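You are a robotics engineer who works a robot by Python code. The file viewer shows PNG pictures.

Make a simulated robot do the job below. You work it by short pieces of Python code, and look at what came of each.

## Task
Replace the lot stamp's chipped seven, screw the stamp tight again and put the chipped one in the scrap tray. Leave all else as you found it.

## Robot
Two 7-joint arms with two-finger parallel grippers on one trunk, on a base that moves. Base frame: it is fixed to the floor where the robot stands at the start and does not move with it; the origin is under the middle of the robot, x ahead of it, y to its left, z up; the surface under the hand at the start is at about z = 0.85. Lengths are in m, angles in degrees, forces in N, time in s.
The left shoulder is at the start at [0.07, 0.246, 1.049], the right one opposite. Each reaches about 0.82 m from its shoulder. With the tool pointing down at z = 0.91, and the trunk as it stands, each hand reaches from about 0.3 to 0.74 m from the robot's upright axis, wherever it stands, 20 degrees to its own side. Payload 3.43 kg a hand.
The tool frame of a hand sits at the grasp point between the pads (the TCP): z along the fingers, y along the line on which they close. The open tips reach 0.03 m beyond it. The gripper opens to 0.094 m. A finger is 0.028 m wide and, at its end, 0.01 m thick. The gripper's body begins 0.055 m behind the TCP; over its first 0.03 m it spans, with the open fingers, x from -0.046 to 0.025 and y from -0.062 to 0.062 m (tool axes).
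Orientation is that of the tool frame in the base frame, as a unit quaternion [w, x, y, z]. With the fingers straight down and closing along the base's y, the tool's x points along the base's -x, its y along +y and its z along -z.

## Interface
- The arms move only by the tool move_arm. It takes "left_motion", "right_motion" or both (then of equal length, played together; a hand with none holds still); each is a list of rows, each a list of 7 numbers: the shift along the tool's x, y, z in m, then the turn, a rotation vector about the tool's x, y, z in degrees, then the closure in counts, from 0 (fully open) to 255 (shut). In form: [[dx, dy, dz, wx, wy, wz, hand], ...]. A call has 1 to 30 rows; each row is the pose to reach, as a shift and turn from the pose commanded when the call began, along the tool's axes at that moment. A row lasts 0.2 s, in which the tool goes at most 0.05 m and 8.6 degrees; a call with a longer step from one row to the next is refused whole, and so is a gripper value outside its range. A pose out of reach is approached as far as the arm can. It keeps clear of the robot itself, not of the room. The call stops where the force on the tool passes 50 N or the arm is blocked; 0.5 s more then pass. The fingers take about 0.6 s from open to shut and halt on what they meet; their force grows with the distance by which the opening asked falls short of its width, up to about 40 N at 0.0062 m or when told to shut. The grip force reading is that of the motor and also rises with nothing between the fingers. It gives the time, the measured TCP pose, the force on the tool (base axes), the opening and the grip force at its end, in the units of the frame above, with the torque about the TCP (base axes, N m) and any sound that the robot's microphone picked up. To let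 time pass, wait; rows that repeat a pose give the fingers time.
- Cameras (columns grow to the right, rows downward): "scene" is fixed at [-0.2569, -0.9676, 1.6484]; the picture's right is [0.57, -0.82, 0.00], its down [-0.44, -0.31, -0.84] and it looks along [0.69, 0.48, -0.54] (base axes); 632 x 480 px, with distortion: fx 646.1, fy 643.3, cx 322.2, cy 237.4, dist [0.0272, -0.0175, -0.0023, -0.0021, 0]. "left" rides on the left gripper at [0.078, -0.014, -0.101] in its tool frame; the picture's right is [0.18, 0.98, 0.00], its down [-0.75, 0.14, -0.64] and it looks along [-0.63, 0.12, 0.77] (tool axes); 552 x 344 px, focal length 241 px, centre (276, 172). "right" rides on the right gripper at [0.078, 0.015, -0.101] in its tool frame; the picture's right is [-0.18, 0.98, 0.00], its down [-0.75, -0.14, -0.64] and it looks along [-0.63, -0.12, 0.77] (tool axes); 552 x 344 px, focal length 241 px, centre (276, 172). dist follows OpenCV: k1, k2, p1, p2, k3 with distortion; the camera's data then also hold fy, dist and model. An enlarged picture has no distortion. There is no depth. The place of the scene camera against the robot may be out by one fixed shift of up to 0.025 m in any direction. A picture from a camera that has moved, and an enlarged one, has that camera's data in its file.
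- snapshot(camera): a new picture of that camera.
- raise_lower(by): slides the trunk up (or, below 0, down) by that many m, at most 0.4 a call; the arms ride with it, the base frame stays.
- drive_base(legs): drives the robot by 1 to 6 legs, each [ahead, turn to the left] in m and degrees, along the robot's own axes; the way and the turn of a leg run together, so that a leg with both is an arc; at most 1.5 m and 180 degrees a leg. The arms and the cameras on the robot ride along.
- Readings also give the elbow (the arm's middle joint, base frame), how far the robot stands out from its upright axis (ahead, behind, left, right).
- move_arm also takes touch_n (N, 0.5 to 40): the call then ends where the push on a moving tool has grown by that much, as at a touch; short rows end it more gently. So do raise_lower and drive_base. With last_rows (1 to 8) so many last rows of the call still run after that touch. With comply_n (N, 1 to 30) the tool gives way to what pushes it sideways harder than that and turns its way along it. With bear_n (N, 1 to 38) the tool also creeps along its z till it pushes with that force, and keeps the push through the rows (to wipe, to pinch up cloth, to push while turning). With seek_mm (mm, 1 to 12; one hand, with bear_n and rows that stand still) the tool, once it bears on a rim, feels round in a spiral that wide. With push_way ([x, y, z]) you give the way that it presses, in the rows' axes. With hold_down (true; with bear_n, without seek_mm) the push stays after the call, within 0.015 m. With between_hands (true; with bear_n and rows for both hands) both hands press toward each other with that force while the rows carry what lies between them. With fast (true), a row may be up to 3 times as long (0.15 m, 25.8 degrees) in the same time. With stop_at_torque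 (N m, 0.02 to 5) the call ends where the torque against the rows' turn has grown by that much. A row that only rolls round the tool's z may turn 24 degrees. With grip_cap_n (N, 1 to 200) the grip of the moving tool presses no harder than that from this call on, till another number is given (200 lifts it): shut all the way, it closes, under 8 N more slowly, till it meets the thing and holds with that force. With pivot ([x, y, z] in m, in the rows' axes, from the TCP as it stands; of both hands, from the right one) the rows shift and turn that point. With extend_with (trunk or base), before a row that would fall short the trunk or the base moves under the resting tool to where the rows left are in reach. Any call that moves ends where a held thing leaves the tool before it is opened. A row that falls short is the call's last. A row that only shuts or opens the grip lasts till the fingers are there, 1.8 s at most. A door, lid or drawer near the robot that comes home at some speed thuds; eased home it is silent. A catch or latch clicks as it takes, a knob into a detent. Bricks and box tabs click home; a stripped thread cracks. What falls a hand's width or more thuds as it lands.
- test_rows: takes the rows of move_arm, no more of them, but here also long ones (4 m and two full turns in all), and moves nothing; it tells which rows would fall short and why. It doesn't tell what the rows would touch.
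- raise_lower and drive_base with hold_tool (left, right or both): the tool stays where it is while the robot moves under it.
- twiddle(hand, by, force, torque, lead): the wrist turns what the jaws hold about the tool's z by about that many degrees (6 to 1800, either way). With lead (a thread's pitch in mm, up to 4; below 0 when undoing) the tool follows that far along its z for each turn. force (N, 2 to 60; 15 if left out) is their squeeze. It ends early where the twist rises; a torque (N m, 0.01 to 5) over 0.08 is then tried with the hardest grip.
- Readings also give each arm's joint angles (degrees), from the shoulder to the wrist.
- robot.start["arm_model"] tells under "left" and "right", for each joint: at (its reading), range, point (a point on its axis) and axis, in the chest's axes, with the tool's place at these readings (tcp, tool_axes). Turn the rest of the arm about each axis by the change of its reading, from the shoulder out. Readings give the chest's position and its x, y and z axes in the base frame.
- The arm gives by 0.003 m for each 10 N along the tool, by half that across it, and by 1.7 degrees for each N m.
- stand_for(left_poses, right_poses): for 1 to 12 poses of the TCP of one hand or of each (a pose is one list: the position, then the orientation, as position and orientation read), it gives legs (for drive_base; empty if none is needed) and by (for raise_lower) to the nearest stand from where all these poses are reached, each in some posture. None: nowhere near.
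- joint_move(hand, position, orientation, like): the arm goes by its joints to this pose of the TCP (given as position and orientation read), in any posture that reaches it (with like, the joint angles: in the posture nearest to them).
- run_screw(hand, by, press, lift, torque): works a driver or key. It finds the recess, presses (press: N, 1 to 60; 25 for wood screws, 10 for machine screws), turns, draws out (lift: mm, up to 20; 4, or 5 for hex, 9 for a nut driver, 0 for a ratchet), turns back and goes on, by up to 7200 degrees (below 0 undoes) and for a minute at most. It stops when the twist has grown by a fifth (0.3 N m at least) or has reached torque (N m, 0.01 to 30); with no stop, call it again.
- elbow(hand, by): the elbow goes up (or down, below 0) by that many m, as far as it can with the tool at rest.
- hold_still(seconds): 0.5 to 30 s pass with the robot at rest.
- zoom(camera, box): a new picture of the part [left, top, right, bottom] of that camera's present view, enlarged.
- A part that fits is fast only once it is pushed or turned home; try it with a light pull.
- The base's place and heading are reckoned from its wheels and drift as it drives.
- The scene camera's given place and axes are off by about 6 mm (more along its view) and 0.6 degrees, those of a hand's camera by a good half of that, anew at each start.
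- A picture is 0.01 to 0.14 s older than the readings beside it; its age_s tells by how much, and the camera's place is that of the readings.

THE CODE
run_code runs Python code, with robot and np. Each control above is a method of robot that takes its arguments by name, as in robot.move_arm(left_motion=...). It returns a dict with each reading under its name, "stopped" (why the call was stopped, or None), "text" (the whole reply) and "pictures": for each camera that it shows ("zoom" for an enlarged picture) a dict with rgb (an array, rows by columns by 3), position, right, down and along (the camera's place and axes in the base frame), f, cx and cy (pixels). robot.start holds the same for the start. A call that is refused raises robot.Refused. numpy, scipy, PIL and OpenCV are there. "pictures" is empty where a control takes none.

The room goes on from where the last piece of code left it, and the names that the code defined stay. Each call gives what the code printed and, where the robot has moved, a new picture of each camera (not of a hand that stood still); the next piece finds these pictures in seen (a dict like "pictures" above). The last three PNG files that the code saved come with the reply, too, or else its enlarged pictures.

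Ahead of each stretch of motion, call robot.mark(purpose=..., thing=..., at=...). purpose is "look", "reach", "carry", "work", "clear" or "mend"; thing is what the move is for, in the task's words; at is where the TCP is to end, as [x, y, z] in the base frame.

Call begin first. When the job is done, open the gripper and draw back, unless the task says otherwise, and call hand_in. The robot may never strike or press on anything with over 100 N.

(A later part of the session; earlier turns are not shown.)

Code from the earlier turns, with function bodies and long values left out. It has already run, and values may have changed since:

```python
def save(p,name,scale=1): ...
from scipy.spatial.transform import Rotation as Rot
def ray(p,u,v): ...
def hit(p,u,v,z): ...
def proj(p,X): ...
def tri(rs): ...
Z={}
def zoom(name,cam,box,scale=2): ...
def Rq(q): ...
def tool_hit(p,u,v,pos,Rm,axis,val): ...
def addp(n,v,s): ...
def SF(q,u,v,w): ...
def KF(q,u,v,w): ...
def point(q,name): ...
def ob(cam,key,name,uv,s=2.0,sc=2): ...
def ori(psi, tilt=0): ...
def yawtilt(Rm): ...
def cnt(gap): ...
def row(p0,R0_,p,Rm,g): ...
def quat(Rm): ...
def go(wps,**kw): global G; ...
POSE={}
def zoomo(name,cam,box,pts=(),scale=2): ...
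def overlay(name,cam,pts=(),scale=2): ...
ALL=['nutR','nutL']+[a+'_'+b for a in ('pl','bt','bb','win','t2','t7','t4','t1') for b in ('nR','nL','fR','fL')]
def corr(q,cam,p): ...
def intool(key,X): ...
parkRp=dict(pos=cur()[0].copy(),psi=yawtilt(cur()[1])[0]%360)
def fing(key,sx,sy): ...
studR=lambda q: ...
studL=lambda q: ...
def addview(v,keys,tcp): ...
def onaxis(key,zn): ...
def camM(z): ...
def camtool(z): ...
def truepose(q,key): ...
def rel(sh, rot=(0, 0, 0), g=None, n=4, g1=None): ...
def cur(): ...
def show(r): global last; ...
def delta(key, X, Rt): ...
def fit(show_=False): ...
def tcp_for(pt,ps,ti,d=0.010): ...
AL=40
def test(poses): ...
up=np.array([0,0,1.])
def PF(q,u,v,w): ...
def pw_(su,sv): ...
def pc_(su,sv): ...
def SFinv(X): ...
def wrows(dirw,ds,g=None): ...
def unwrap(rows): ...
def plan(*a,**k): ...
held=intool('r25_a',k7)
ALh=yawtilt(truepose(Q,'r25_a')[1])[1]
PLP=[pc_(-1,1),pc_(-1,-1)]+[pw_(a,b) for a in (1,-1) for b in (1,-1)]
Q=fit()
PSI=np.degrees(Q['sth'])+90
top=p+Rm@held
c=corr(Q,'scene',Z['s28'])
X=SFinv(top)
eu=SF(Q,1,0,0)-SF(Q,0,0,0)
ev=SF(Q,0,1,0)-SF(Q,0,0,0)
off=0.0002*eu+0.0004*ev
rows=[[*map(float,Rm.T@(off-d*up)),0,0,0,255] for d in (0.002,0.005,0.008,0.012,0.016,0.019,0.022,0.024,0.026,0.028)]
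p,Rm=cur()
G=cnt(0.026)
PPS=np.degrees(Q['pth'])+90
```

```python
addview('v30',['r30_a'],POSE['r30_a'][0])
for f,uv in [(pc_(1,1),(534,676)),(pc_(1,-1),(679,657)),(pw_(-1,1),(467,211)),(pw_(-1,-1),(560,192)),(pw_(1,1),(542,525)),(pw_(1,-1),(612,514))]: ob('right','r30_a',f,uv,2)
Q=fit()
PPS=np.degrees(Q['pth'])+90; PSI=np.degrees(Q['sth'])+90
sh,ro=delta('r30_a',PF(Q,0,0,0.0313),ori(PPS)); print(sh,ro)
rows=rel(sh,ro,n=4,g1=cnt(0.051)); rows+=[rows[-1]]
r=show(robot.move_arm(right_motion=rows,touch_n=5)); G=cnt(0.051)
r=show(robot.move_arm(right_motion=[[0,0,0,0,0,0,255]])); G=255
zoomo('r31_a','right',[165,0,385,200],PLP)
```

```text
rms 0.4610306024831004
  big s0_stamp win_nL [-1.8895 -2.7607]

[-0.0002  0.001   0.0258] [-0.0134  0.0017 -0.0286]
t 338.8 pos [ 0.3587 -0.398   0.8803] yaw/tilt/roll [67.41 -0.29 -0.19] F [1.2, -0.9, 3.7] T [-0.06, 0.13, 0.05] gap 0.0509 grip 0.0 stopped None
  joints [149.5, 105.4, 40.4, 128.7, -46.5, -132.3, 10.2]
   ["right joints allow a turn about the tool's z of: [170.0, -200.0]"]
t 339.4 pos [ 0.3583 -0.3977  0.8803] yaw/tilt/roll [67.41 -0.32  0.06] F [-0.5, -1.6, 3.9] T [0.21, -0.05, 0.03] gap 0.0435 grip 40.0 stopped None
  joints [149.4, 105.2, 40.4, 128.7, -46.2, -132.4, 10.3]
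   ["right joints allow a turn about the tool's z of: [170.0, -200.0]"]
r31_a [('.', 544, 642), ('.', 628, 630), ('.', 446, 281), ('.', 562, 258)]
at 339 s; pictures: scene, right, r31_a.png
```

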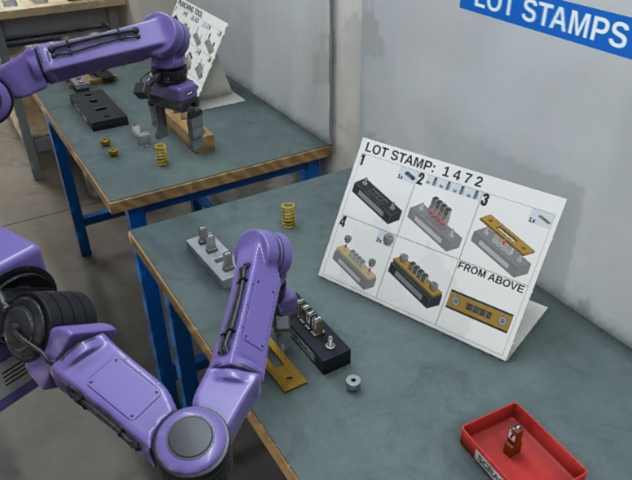

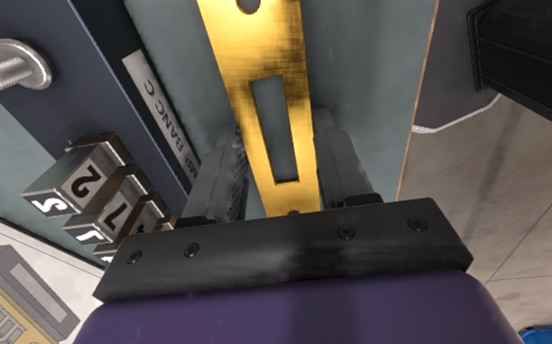

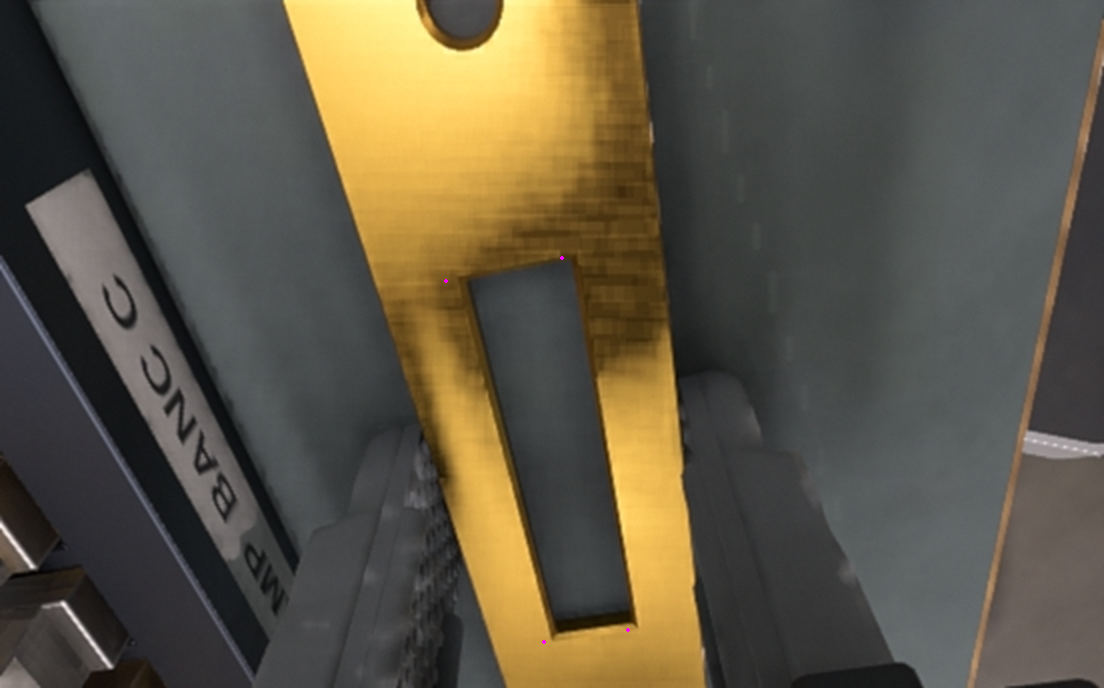

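```python
robot.mark(purpose='carry',thing="the stamp's cover plate, back on the stamp",at=list(map(float,SF(Q,0,0,0.071))))
p,Rm=cur()
r=go([(p+0.03*up,PPS,0,255),(SF(Q,0,-0.074,0.100),PSI,0,255),(SF(Q,0,-0.035,0.117),PSI,0,255),(SF(Q,0,0,0.112),PSI,0,255),(SF(Q,0,0,0.108),PSI,0,255)],step=0.02)
zoomo('r32_a','right',[165,0,385,200],ALL+[studR,studL])
zoomo('s32','scene',[260,255,380,375],[studR,studL,'t2_nR','bt_nR','bt_fR'],2)
```

```text
t 341.8 pos [ 0.4369 -0.4307  0.9565] yaw/tilt/roll [66.74  0.06 -0.1 ] F [-1.0, 0.4, -4.1] T [-0.02, 0.03, 0.0] gap 0.0434 grip 40.7 stopped None
  joints [145.0, 82.1, 47.4, 106.6, -37.2, -123.9, -1.1]
   ["right joints allow a turn about the tool's z of: [180.0, -170.0]"]
r32_a [('pl_nL', 703, 683), ('bt_nL', 718, 650), ('bt_fL', 533, 675), ('bb_nL', 702, 578), ('bb_fL', 534, 603), ('win_nR', 578, 197), ('win_nL', 632, 532), ('win_fR', 483, 217), ('win_fL', 560, 543), ('t2_nR', 572, 252), ('t2_nL', 586, 330), ('t2_fR', 487, 269), ('t2_fL', 506, 345), ('t7_nR', 592, 365), ('t7_nL', 604, 431), ('t7_fR', 514, 380), ('t7_fL', 529, 444), ('t4_nR', 609, 461), ('t4_nL', 618, 516), ('t4_fR', 536, 473), ('t4_fL', 550, 527), ('t1_nR', 623, 542), ('t1_nL', 631, 590), ('t1_fR', 556, 552), ('t1_fL', 567, 600), ('.', 618, 668)]
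s32 [('.', 711, 654), ('.', 389, 307), ('t2_nR', 598, 533), ('bt_nR', 657, 846), ('bt_fR', 873, 752)]
at 342 s; pictures: scene, right, r32_a.png, s32.png
```

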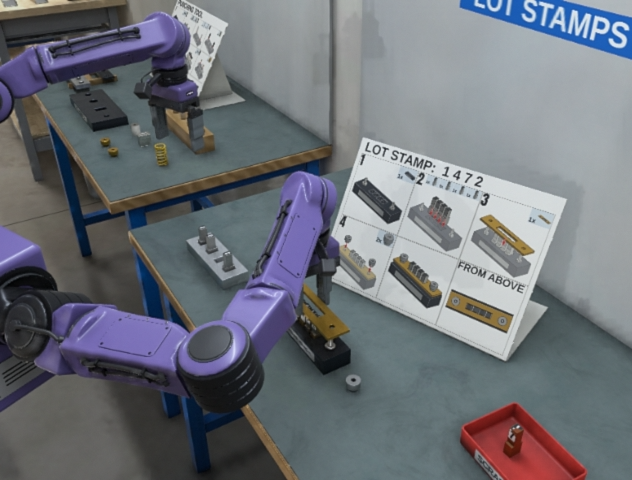

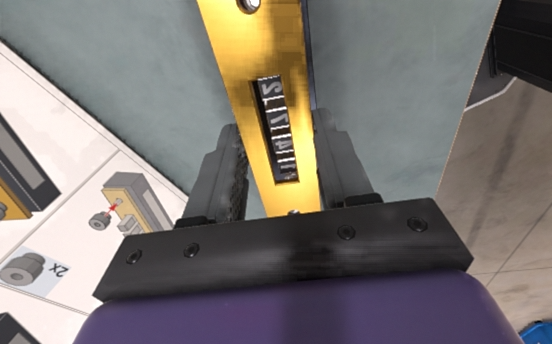

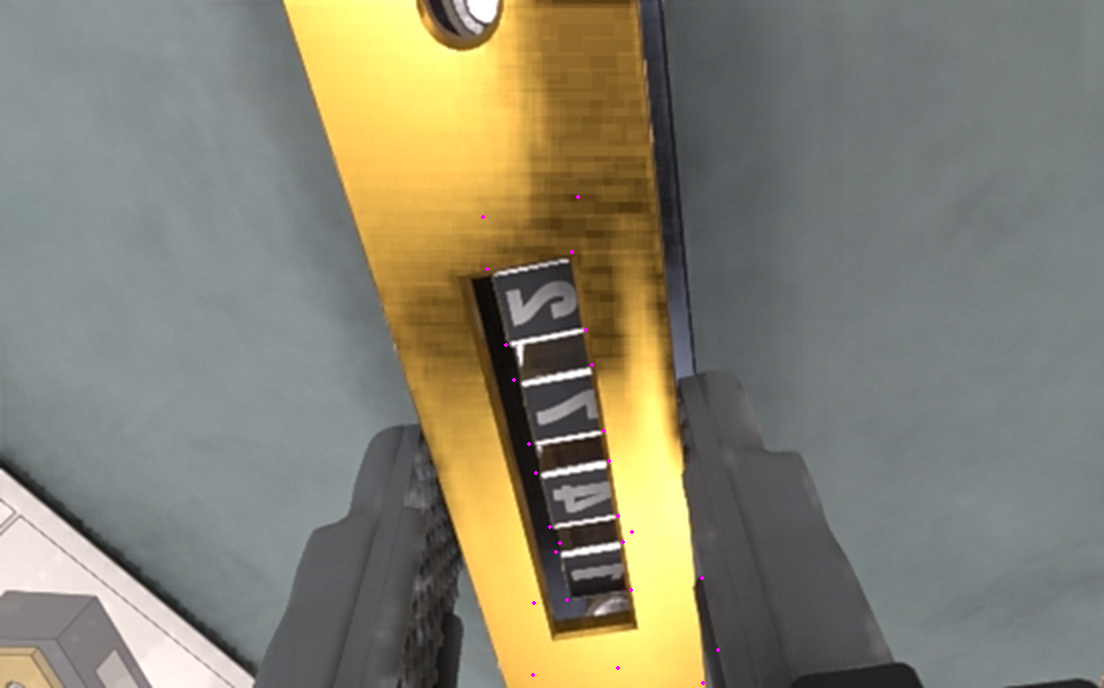

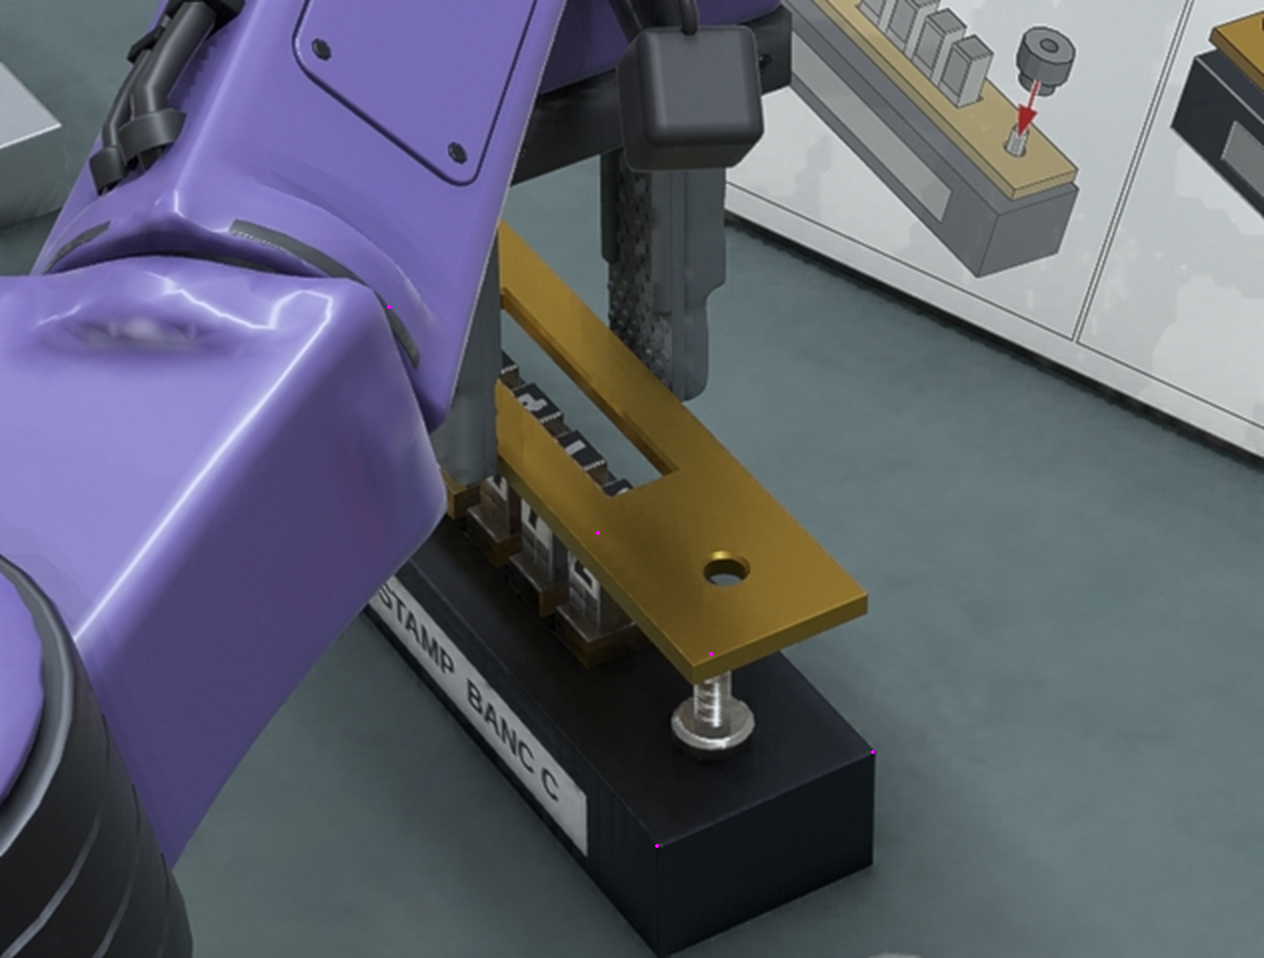

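```python
addview('v32',['r32_a'],POSE['r32_a'][0])
for n,uv in {'t2_fR':(493,272),'t2_fL':(511,346),'t7_fR':(521,382),'t7_fL':(536,445),'t4_fR':(542,474),'t4_fL':(555,528),'t1_fR':(561,553)}.items(): ob('right','r32_a',n,uv,2)
def addheld(tag,w0):
    for a,v,s in [('u',0,0.005),('v',0,0.005),('w',w0,0.005),('a',0,0.02),('b',0,0.01),('c',0,0.02)]: addp(tag+a,v,s)
    def H(u,v):
        def f(q):
            uu=u(q) if callable(u) else u; vv=v(q) if callable(v) else v
            x=Rot.from_rotvec([q[tag+'a'],q[tag+'b'],q[tag+'c']]).as_matrix()@np.array([vv,uu,0])   # axes: v,u,w
            return SF(q,q[tag+'u']+x[1],q[tag+'v']+x[0],q[tag+'w']+x[2])
        return f
    return H
H=addheld('h32',0.084)
W=lambda su,sv:H(lambda q:su*q['wl'],lambda q:sv*q['ww']); Cn=lambda su,sv:H(lambda q:su*q['pl'],lambda q:sv*q['pw'])
for f,uv in [(W(-1,1),(459,277)),(W(-1,-1),(576,254)),(W(1,1),(553,639)),(W(1,-1),(637,627))]: ob('right','r32_a',f,uv,2)
for f,uv in [(Cn(-1,-1),(694,666)),(Cn(-1,1),(867,595)),(H(lambda q:-q['nd'],0),(727,568)),(W(-1,-1),(611,498)),(W(-1,1),(679,470))]: ob('scene','s32',f,uv,2)
for n,uv in {'bt_nR':(657,846),'bt_fR':(873,752),'bb_fR':(872,863)}.items(): ob('scene','s32',n,uv,2)
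Q=fit()
print({k:round(Q['h32'+k]*1000,2) for k in 'uvw'},{k:round(np.degrees(Q['h32'+k]),2) for k in 'abc'})
p,Rm=truepose(Q,'r32_a'); print(SFinv(p)*1000,yawtilt(Rm),np.degrees(Q['sth'])+90)
```

```text
rms 0.46048695611511886
  big s0_stamp win_nL [-1.8149 -2.7649]
  big r0_rack k6_nR [2.504  0.0081]

{'u': np.float64(-2.56), 'v': np.float64(2.23), 'w': np.float64(82.59)} {'a': np.float64(-0.33), 'b': np.float64(0.04), 'c': np.float64(-0.29)}
[ -1.9421   2.1713 106.9212] (np.float64(66.89325108648201), np.float64(-0.02458142169206317), np.float64(0.03221792787270385)) 67.0949275934657
at 342 s; pictures: none, as the robot has not moved
```

```python
eu=SF(Q,1,0,0)-SF(Q,0,0,0); ev=SF(Q,0,1,0)-SF(Q,0,0,0)
rv=-(Q['h32a']*ev+Q['h32b']*eu+Q['h32c']*up)
ctr=SF(Q,Q['h32u'],Q['h32v'],Q['h32w'])
off=-Q['h32u']*eu-Q['h32v']*ev-np.cross(rv,ctr-p); off[2]=0
ro=np.degrees(Rm.T@rv)
rows=[[*map(float,Rm.T@(off*k-d*up)),*map(float,ro*k),255] for k,d in [(0.7,0.001),(1,0.003),(1,0.005),(1,0.009),(1,0.013),(1,0.017),(1,0.020),(1,0.023),(1,0.027),(1,0.031),(1,0.034),(1,0.036),(1,0.038),(1,0.040),(1,0.042)]]
r=show(robot.move_arm(right_motion=rows,touch_n=7))
zoomo('r33_a','right',[165,0,385,200],ALL+[studR,studL])
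zoomo('s33','scene',[260,270,380,380],[studR,studL,'t2_nR','bt_nR','bt_fR','pl_nR','pl_fR'],2)
```

```text
t 345.4 pos [ 0.4349 -0.4285  0.9197] yaw/tilt/roll [67.32 -0.19 -0.13] F [0.7, 0.1, -1.7] T [0.04, -0.01, 0.0] gap 0.0434 grip 39.9 stopped stopped in row 15 (right hand): the force on the tool changed by as much as was asked; the commanded pose now lies on the row's line, as far along as the tool got
  joints [142.1, 84.3, 45.6, 109.1, -43.8, -117.4, -4.6]
   ["right joints allow a turn about the tool's z of: [180.0, -170.0]"]
r33_a [('nutR', 441, 9), ('bb_nL', 712, 649), ('bb_fL', 525, 674), ('win_nR', 573, 249), ('win_nL', 636, 624), ('win_fR', 457, 272), ('win_fL', 551, 635), ('t2_nR', 565, 328), ('t2_nL', 582, 420), ('t2_fR', 458, 348), ('t2_fL', 482, 436), ('t7_nR', 590, 460), ('t7_nL', 603, 534), ('t7_fR', 493, 476), ('t7_fL', 513, 547), ('t4_nR', 609, 567), ('t4_nL', 621, 627), ('t4_fR', 522, 579), ('t4_fL', 538, 638), ('t1_nR', 626, 654), ('t1_fR', 545, 665), ('.', 448, 2)]
s33 [('.', 718, 582), ('.', 367, 204), ('t2_nR', 595, 450), ('bt_nR', 659, 792), ('bt_fR', 895, 689), ('pl_nR', 686, 735), ('pl_fR', 871, 655)]
at 345 s; pictures: scene, right, r33_a.png, s33.png
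```

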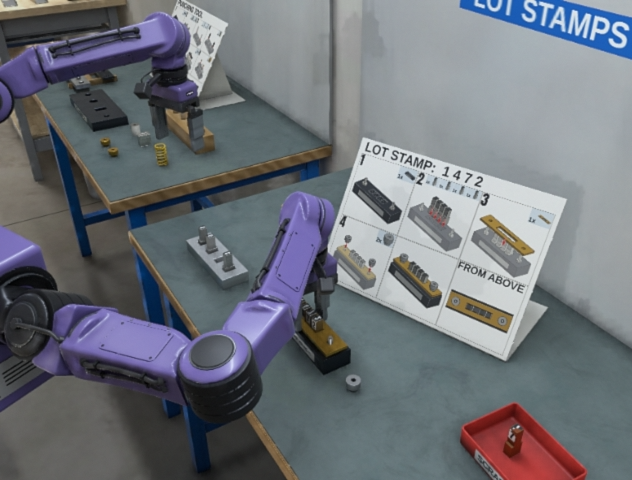

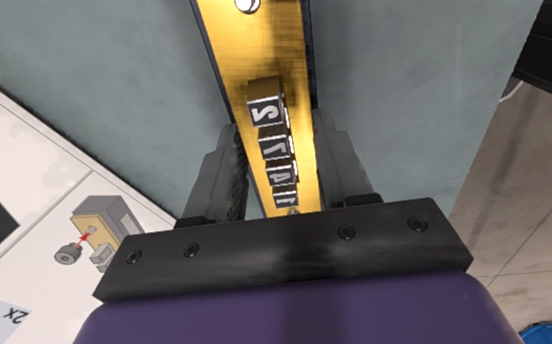

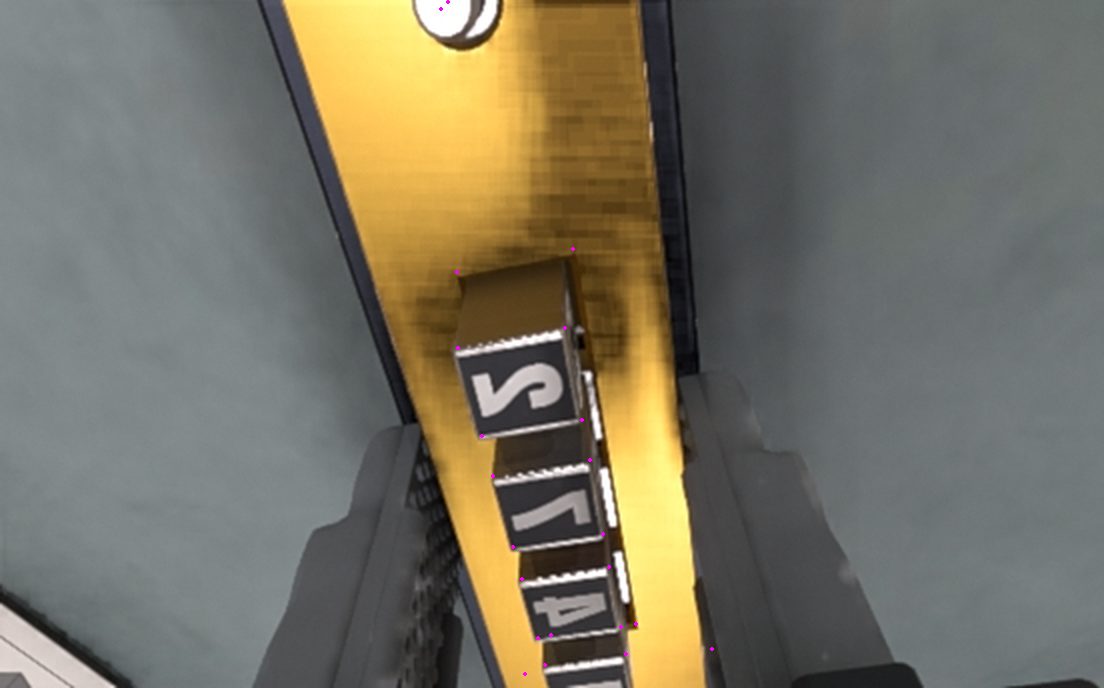

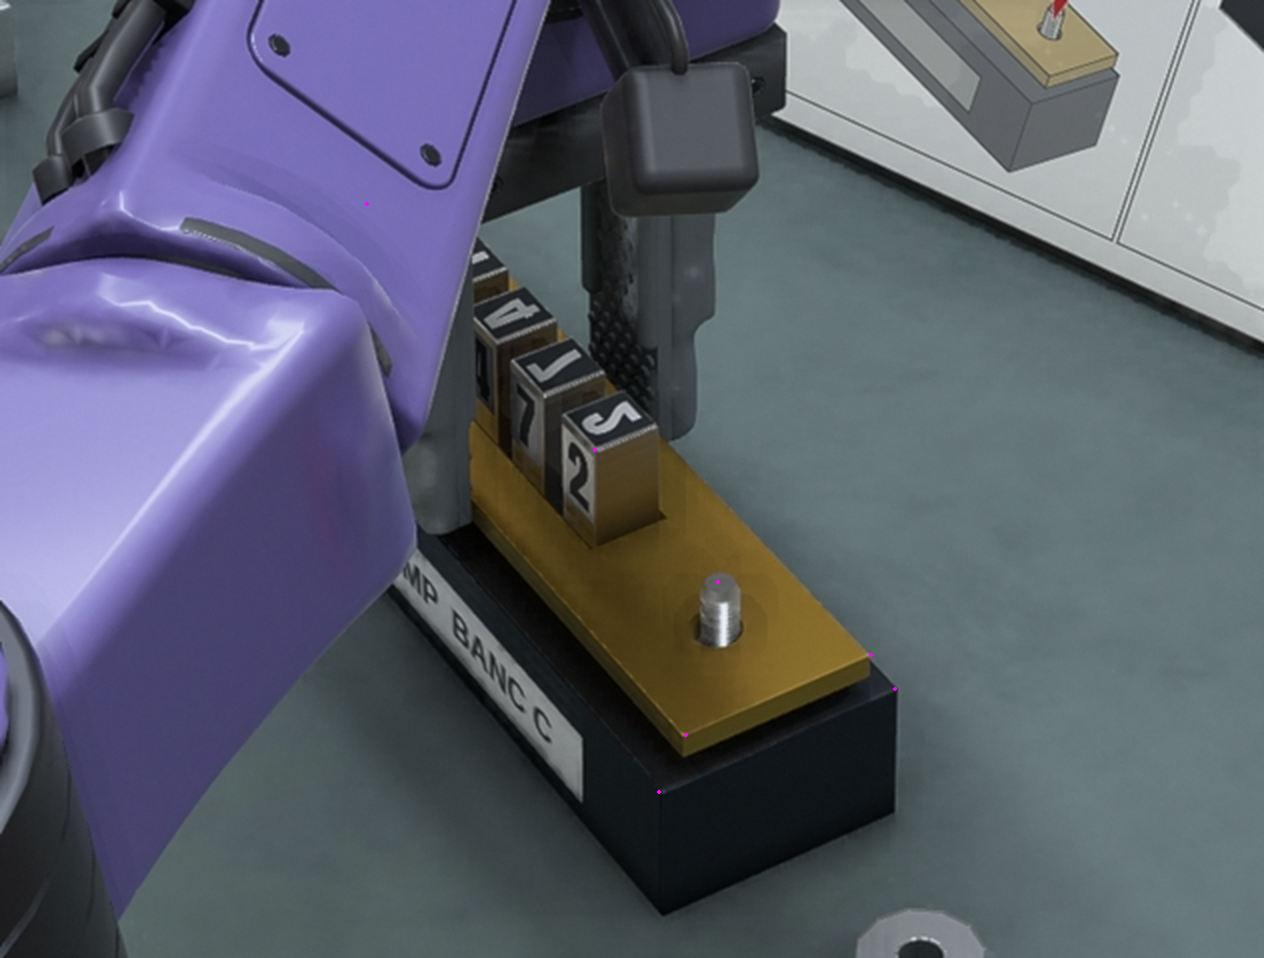

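```python
z=zoomo('s34','scene',[330,360,380,400],[],1)
c=corr(Q,'scene',Z['s28']); NLp=hit(c,117/2,226/2,Q['z0']+0.020); print('nutL parked',NLp,SFinv(NLp)*1000)
c=corr(Q,'scene',Z['s33']); NRp=hit(c,921/2,953/2,Q['z0']+0.020); print('nutR parked',NRp,SFinv(NRp)*1000,parkRp)
p,Rm=cur()
robot.mark(purpose='clear',thing="the stamp's cover plate",at=list(map(float,p+0.04*up)))
r=show(robot.move_arm(right_motion=[[0,0,0,0,0,0,cnt(0.054)]])); G=cnt(0.054)
robot.mark(purpose='reach',thing='right thumb nut on the bench',at=list(map(float,NRp+0.0195*up)))
psR=parkRp['psi']-90
r=go([(p+0.032*up,PSI,0,G),(SF(Q,-0.05,0,0.118),PSI+10,0,cnt(0.05)),(SF(Q,-0.125,0,0.108),psR-10,0,cnt(0.042)),(NRp+0.05*up,psR,0,cnt(0.038))],step=0.03)
zoomo('r35_a','right',[195,55,385,187],[NRp]+ALL)
```

```text
s34 []
nutL parked [ 0.4937 -0.294   0.8695] [147.2833  -0.1026  20.    ]
nutR parked [ 0.3788 -0.5649  0.8695] [-146.9522   -0.4943   20.    ] {'pos': array([ 0.3771, -0.5633,  0.8884]), 'psi': np.float64(201.90114516335495)}
t 345.9 pos [ 0.4355 -0.4268  0.9199] yaw/tilt/roll [67.32 -0.19 -0.13] F [-1.1, 0.0, -0.6] T [-0.04, -0.02, -0.01] gap 0.0537 grip 0.1 stopped None
  joints [142.1, 84.3, 45.6, 109.2, -43.8, -117.3, -4.6]
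   ["right joints allow a turn about the tool's z of: [180.0, -170.0]"]
t 348.2 pos [ 0.3766 -0.5639  0.9195] yaw/tilt/roll [111.76  -0.09   0.06] F [0.0, -0.4, -0.1] T [0.0, 0.03, -0.02] gap 0.0371 grip 0.1 stopped None
  joints [147.1, 102.9, 52.0, 99.9, -42.5, -142.0, -56.5]
   ["right joints allow a turn about the tool's z of: [230.0, -130.0]"]
r35_a [('.', 496, 349), ('pl_fR', 147, 645), ('bt_fR', 124, 571), ('bb_nR', 455, 590), ('bb_fR', 168, 443)]
at 348 s; pictures: scene, right, s34.png, r35_a.png
```

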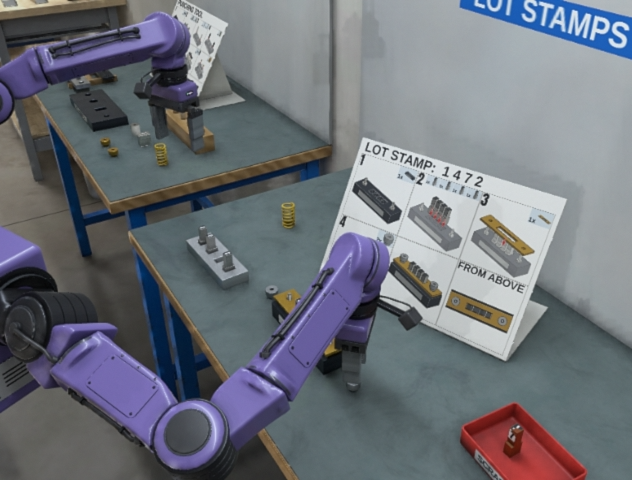

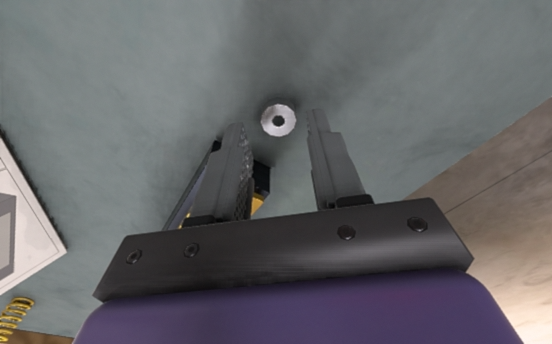

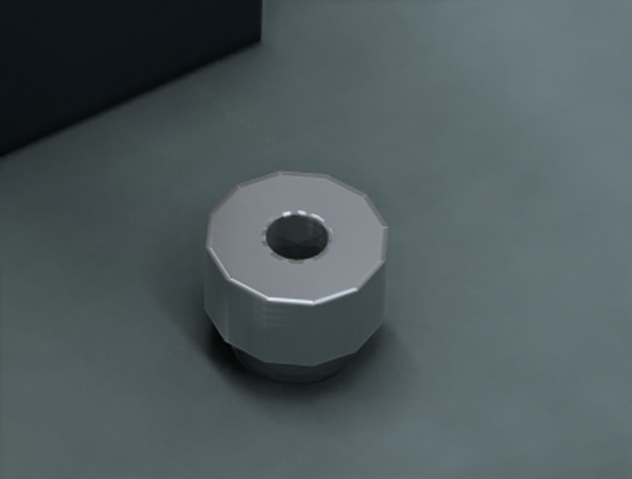

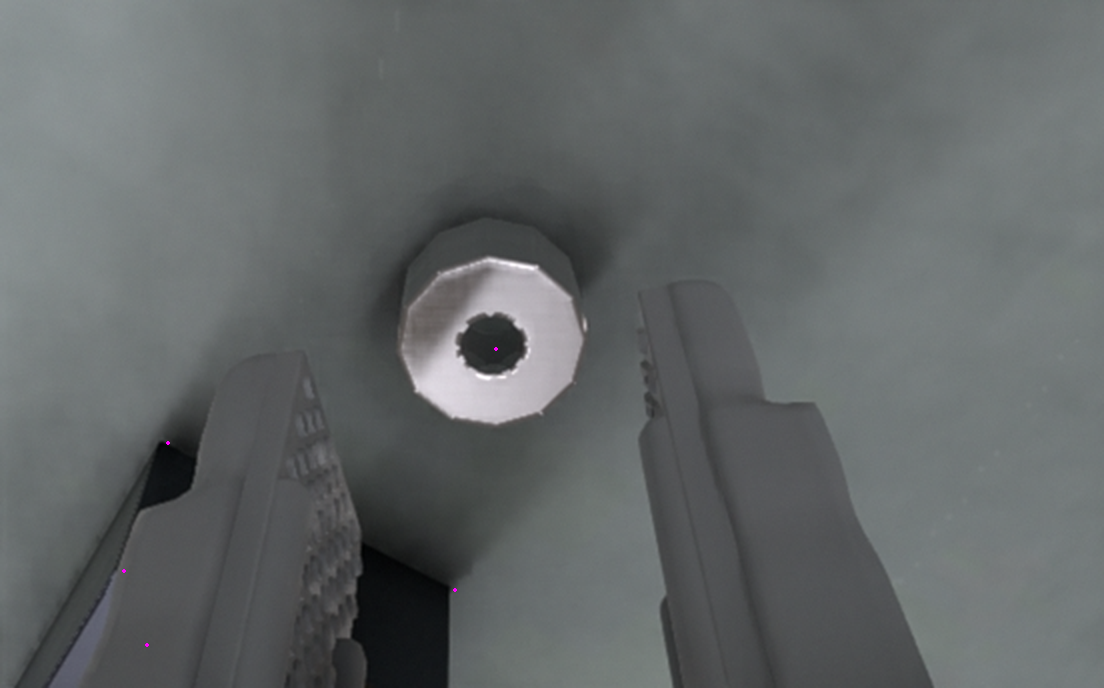

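```python
addview('v35',['r35_a'],POSE['r35_a'][0])
addp('nRx',NRp[0],0.003);addp('nRy',NRp[1],0.003)
NR=lambda q:np.array([q['nRx'],q['nRy'],q['z0']+q['nh']-q['ph']])
ob('right','r35_a',NR,(492,345),1.5); ob('scene','s34',NR,(297,237),2,1); ob('scene','s34','bb_fR',(261,42),2,1)
ob('right','r35_a','bb_nR',(450,587),2);ob('right','r35_a','bb_fR',(162,440),3)
Q=fit()
d=intool('r35_a',NR(Q)); print(d)
sh,ro=delta('r35_a',NR(Q)+0.019*up,ori(psR)); print(sh,ro)
rows=rel(sh,ro,n=4,g1=cnt(0.033)); rows+=[rows[-1],rows[-1][:6]+[255]]
r=show(robot.move_arm(right_motion=rows)); G=255
zoomo('r36_a','right',[195,55,385,187],[NR]+ALL)
```

```text
rms 0.462420272524373
  big s0_stamp win_nL [-1.7956 -2.7755]

[-0.0011  0.0003  0.051 ]
[-0.0011  0.0003  0.032 ] [ 0.0274  0.0831 -0.1995]
t 350.0 pos [ 0.3791 -0.5635  0.8891] yaw/tilt/roll [112.18   0.51  -0.07] F [-0.4, 0.4, 0.4] T [0.02, 0.03, -0.01] gap 0.0233 grip 40.2 stopped None
  joints [148.2, 105.9, 47.8, 101.5, -50.0, -136.0, -61.6]
   ["right joints allow a turn about the tool's z of: [240.0, -120.0]"]
r36_a [('.', 502, 471), ('bb_fR', 122, 555)]
at 350 s; pictures: scene, right, r36_a.png
```

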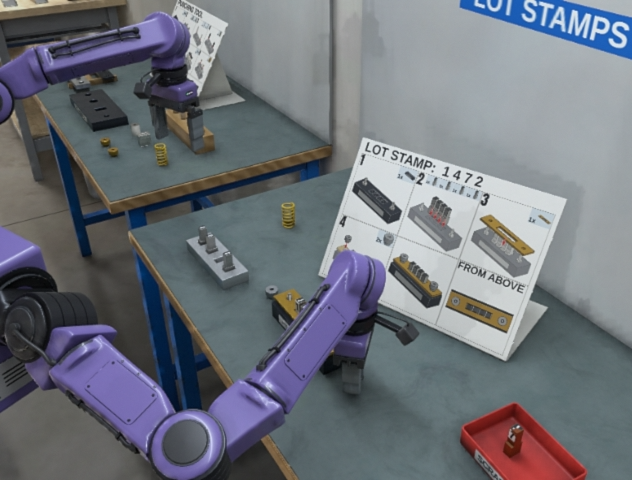

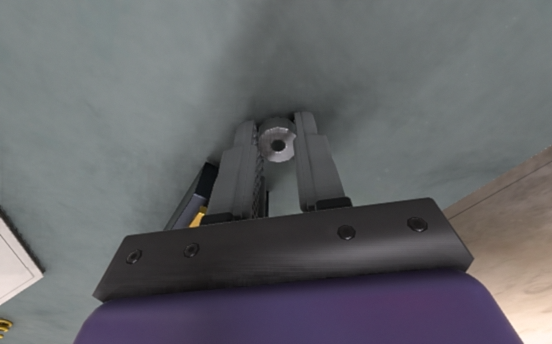

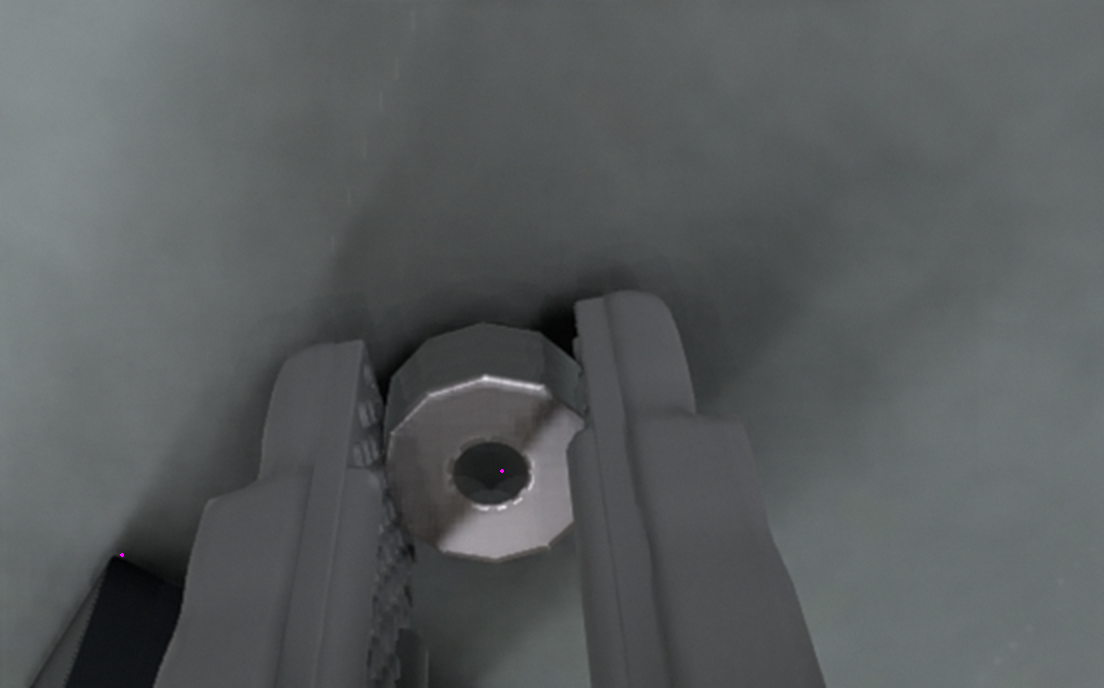

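```python
p,Rm=cur(); S_R=studR(Q)
robot.mark(purpose='carry',thing='right thumb nut, onto its stud',at=list(map(float,S_R+0.033*up)))
r=go([(p+0.03*up,psR,0,255),(SF(Q,-0.138,0,0.098),psR,0,255),(SF(Q,-0.105,0,0.112),psR,0,255),(S_R+0.049*up,psR,0,255),(S_R+0.0435*up,psR,0,255)],step=0.02)
zoomo('r37_a','right',[175,45,395,210],ALL)
zoomo('s37','scene',[290,295,370,375],[studR,'bt_nR','bt_fR','pl_nR','pl_fR'],2)
```

```text
t 352.1 pos [ 0.4071 -0.4972  0.9497] yaw/tilt/roll [111.76  -0.32  -0.06] F [0.7, -0.4, -0.3] T [0.0, -0.02, 0.01] gap 0.0233 grip 40.3 stopped None
  joints [142.8, 93.0, 54.2, 104.4, -36.4, -136.5, -47.7]
   ["right joints allow a turn about the tool's z of: [220.0, -120.0]"]
r37_a [('nutR', 513, 365), ('pl_nR', 694, 268), ('pl_fR', 477, 122), ('bt_nR', 709, 256), ('bt_fR', 446, 76), ('bb_nR', 684, 184), ('bb_fR', 454, 21), ('bb_fL', 108, 620), ('win_nR', 455, 459), ('win_nL', 283, 679), ('win_fR', 373, 416), ('win_fL', 211, 651), ('t2_nR', 435, 542), ('t2_nL', 398, 588), ('t2_fR', 363, 507), ('t2_fL', 328, 556), ('t7_nR', 380, 609), ('t7_nL', 347, 650), ('t7_fR', 311, 578), ('t7_fL', 279, 622), ('t4_nR', 331, 669), ('t4_fR', 265, 642), ('t4_fL', 236, 680)]
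s37 [('.', 632, 502), ('bt_nR', 551, 791), ('bt_fR', 876, 650), ('pl_nR', 588, 713), ('pl_fR', 843, 603)]
at 352 s; pictures: scene, right, r37_a.png, s37.png
```

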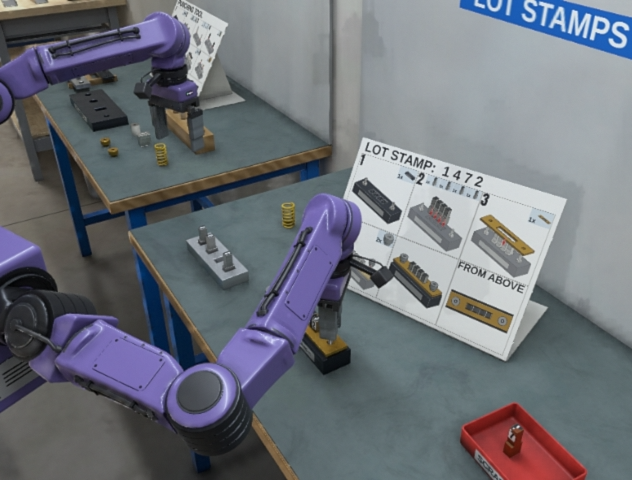

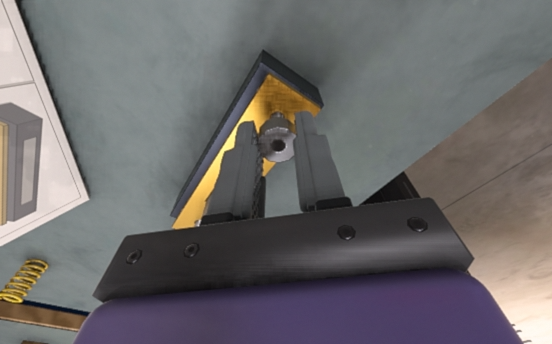

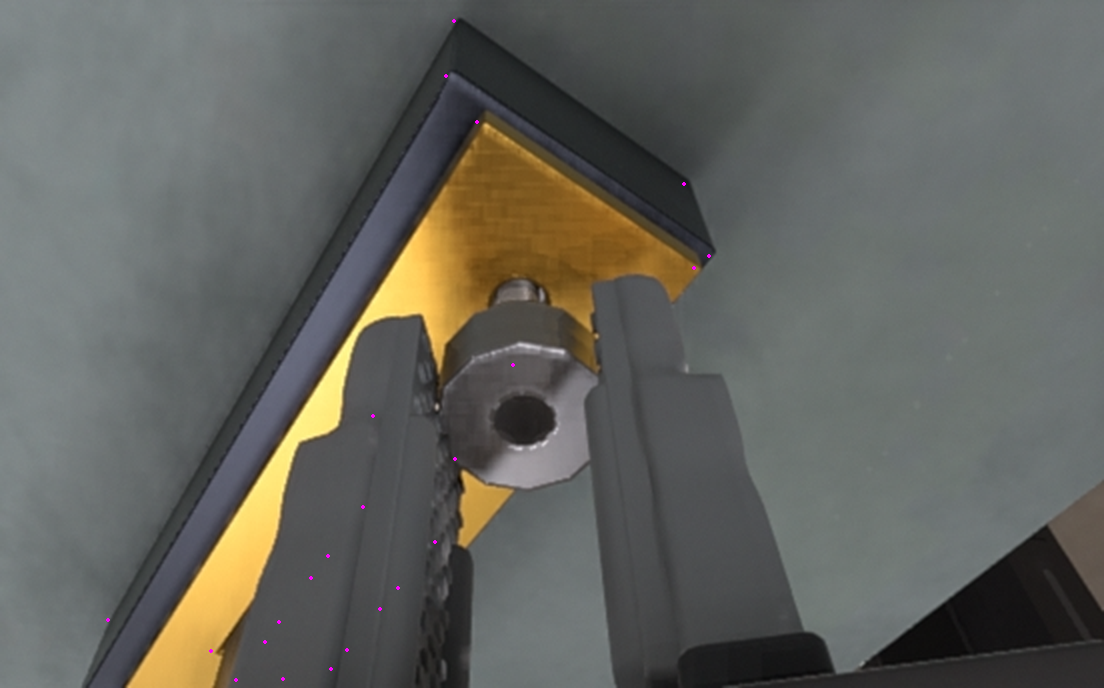

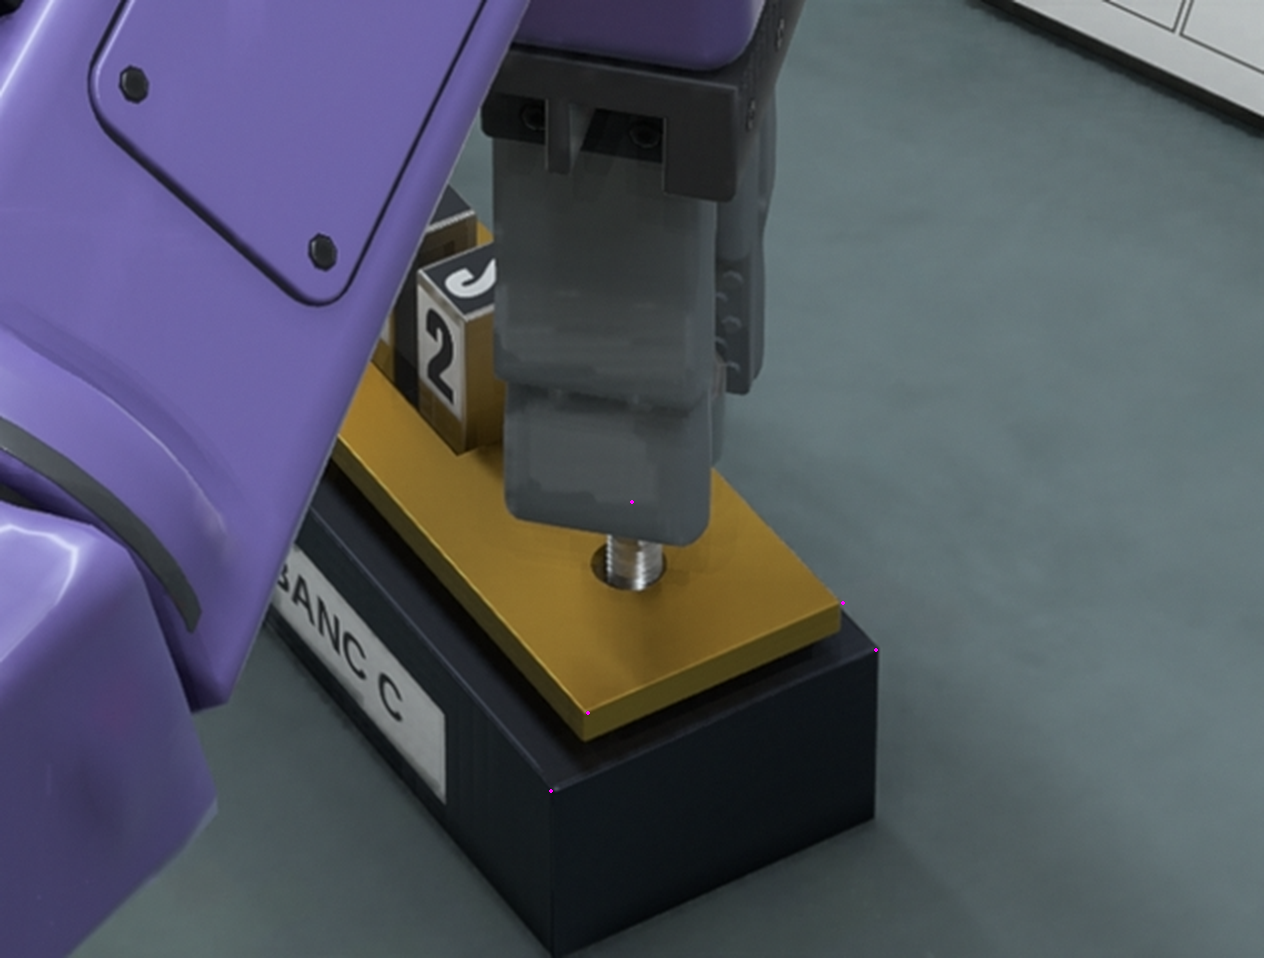

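```python
addview('v37',['r37_a'],POSE['r37_a'][0])
for n,uv in {'bt_nR':(716,252),'bt_fR':(451,72),'bb_nR':(690,180),'bb_fR':(459,17)}.items(): ob('right','r37_a',n,uv,2)
Q=fit()
S_R=studR(Q); print('stud in tool',intool('r37_a',S_R))
p,Rm=truepose(Q,'r37_a'); ps=yawtilt(Rm)[0]
sh,ro=delta('r37_a',S_R+0.0392*up,ori(ps)); print(sh,ro)
rows=[[float(sh[0]),float(sh[1]),float(sh[2]+d),*map(float,ro),255] for d in (-0.003,-0.0015,0.001,0.003,0.005,0.007,0.009,0.011)]
r=show(robot.move_arm(right_motion=rows,touch_n=4))
zoomo('r38_a','right',[175,45,395,210],ALL)
```

```text
rms 0.46123124696252465
  big s0_stamp win_nL [-1.7951 -2.7745]

stud in tool [-0.0004 -0.0008  0.0434]
[-0.0007 -0.0007  0.0042] [ 0.0594  0.3883 -0.0002]
t 354.4 pos [ 0.4085 -0.4954  0.9388] yaw/tilt/roll [111.6   0.    0. ] F [0.4, -0.6, 1.2] T [0.03, 0.07, 0.01] gap 0.0233 grip 39.7 stopped stopped in row 8 (right hand): the force on the tool changed by as much as was asked; the commanded pose now lies on the row's line, as far along as the tool got
  joints [142.3, 93.8, 53.1, 105.3, -39.4, -133.8, -49.5]
   ["right joints allow a turn about the tool's z of: [220.0, -120.0]"]
r38_a [('nutR', 528, 397), ('pl_nR', 719, 293), ('pl_fR', 491, 139), ('bt_nR', 734, 279), ('bt_fR', 458, 90), ('bb_nR', 704, 203), ('bb_fR', 465, 33), ('bb_fL', 103, 650), ('win_nR', 464, 490), ('win_fR', 379, 446), ('win_fL', 208, 687), ('t2_nR', 444, 581), ('t2_nL', 404, 628), ('t2_fR', 369, 545), ('t2_fL', 331, 595), ('t7_nR', 386, 650), ('t7_fR', 313, 618), ('t7_fL', 279, 663), ('t4_fR', 264, 683)]
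at 354 s; pictures: scene, right, r38_a.png
```

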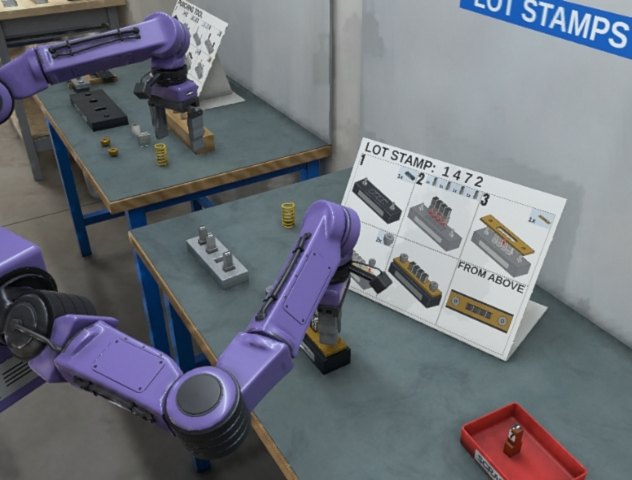

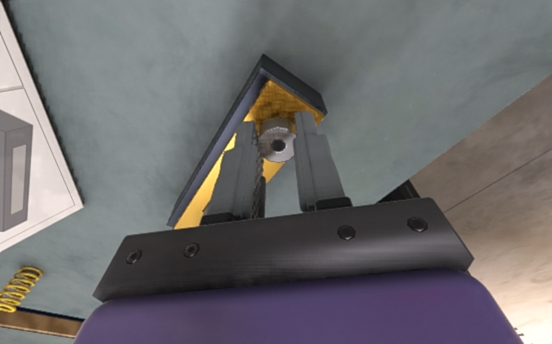

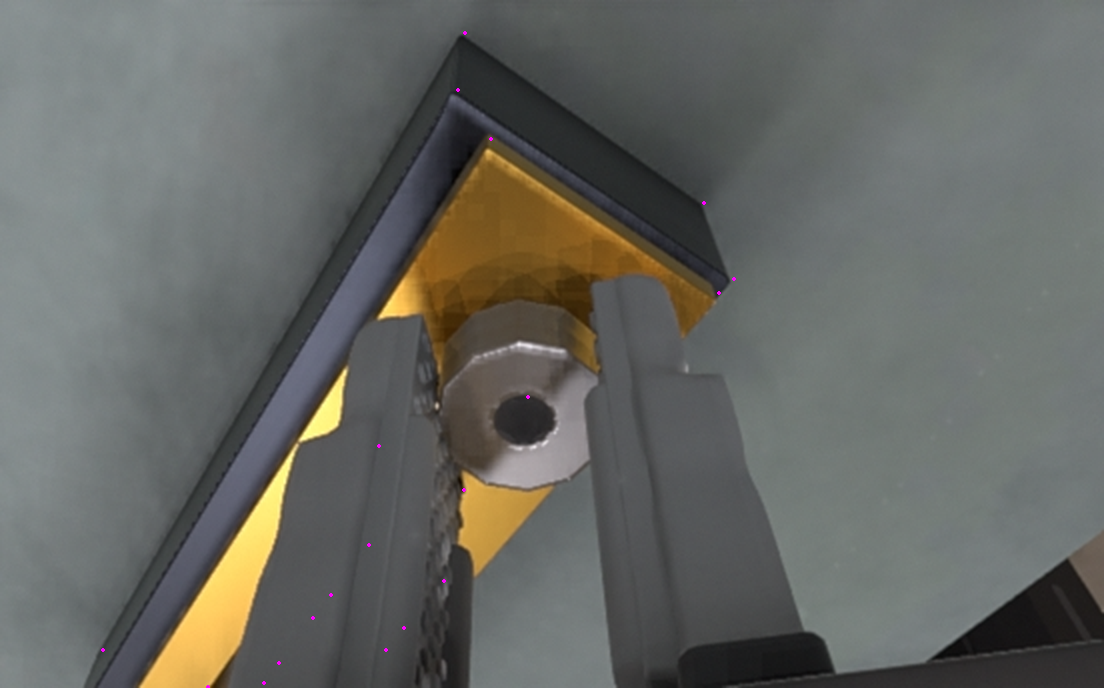

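```python
robot.mark(purpose='work',thing='right thumb nut: screw on',at=list(map(float,cur()[0]-0.005*up)))
angs=[8,24,44,64,84,104,124,144,164,184,200,210]
r=show(robot.move_arm(right_motion=[[0,0,0,0,0,a,255] for a in angs],bear_n=4,stop_at_torque=0.2))
zoomo('r39_a','right',[175,45,395,210],ALL)
print(cur()[0])
```

```text
t 357.5 pos [ 0.4064 -0.4962  0.9385] yaw/tilt/roll [-98.44   0.16  -0.01] F [-0.2, -0.1, 2.8] T [0.01, 0.0, 0.02] gap 0.0233 grip 40.3 stopped None
  joints [133.4, 93.4, 61.5, 105.1, -39.6, -132.5, 159.6]
   ["right joints allow a turn about the tool's z of: [10.0, -330.0]"]
r39_a [('nutR', 519, 415), ('pl_nR', 387, 455), ('pl_fR', 630, 467), ('bt_nR', 360, 415), ('bt_fR', 656, 430), ('bb_nR', 378, 327), ('bb_fR', 638, 342), ('win_nR', 470, 136), ('win_fR', 596, 144), ('t2_nR', 480, 187), ('t2_nL', 485, 71), ('t2_fR', 596, 194), ('t2_fL', 610, 80), ('t7_nR', 488, 7), ('t7_fR', 617, 17)]
[ 0.408  -0.4956  0.938 ]
at 357 s; pictures: scene, right, r39_a.png
```

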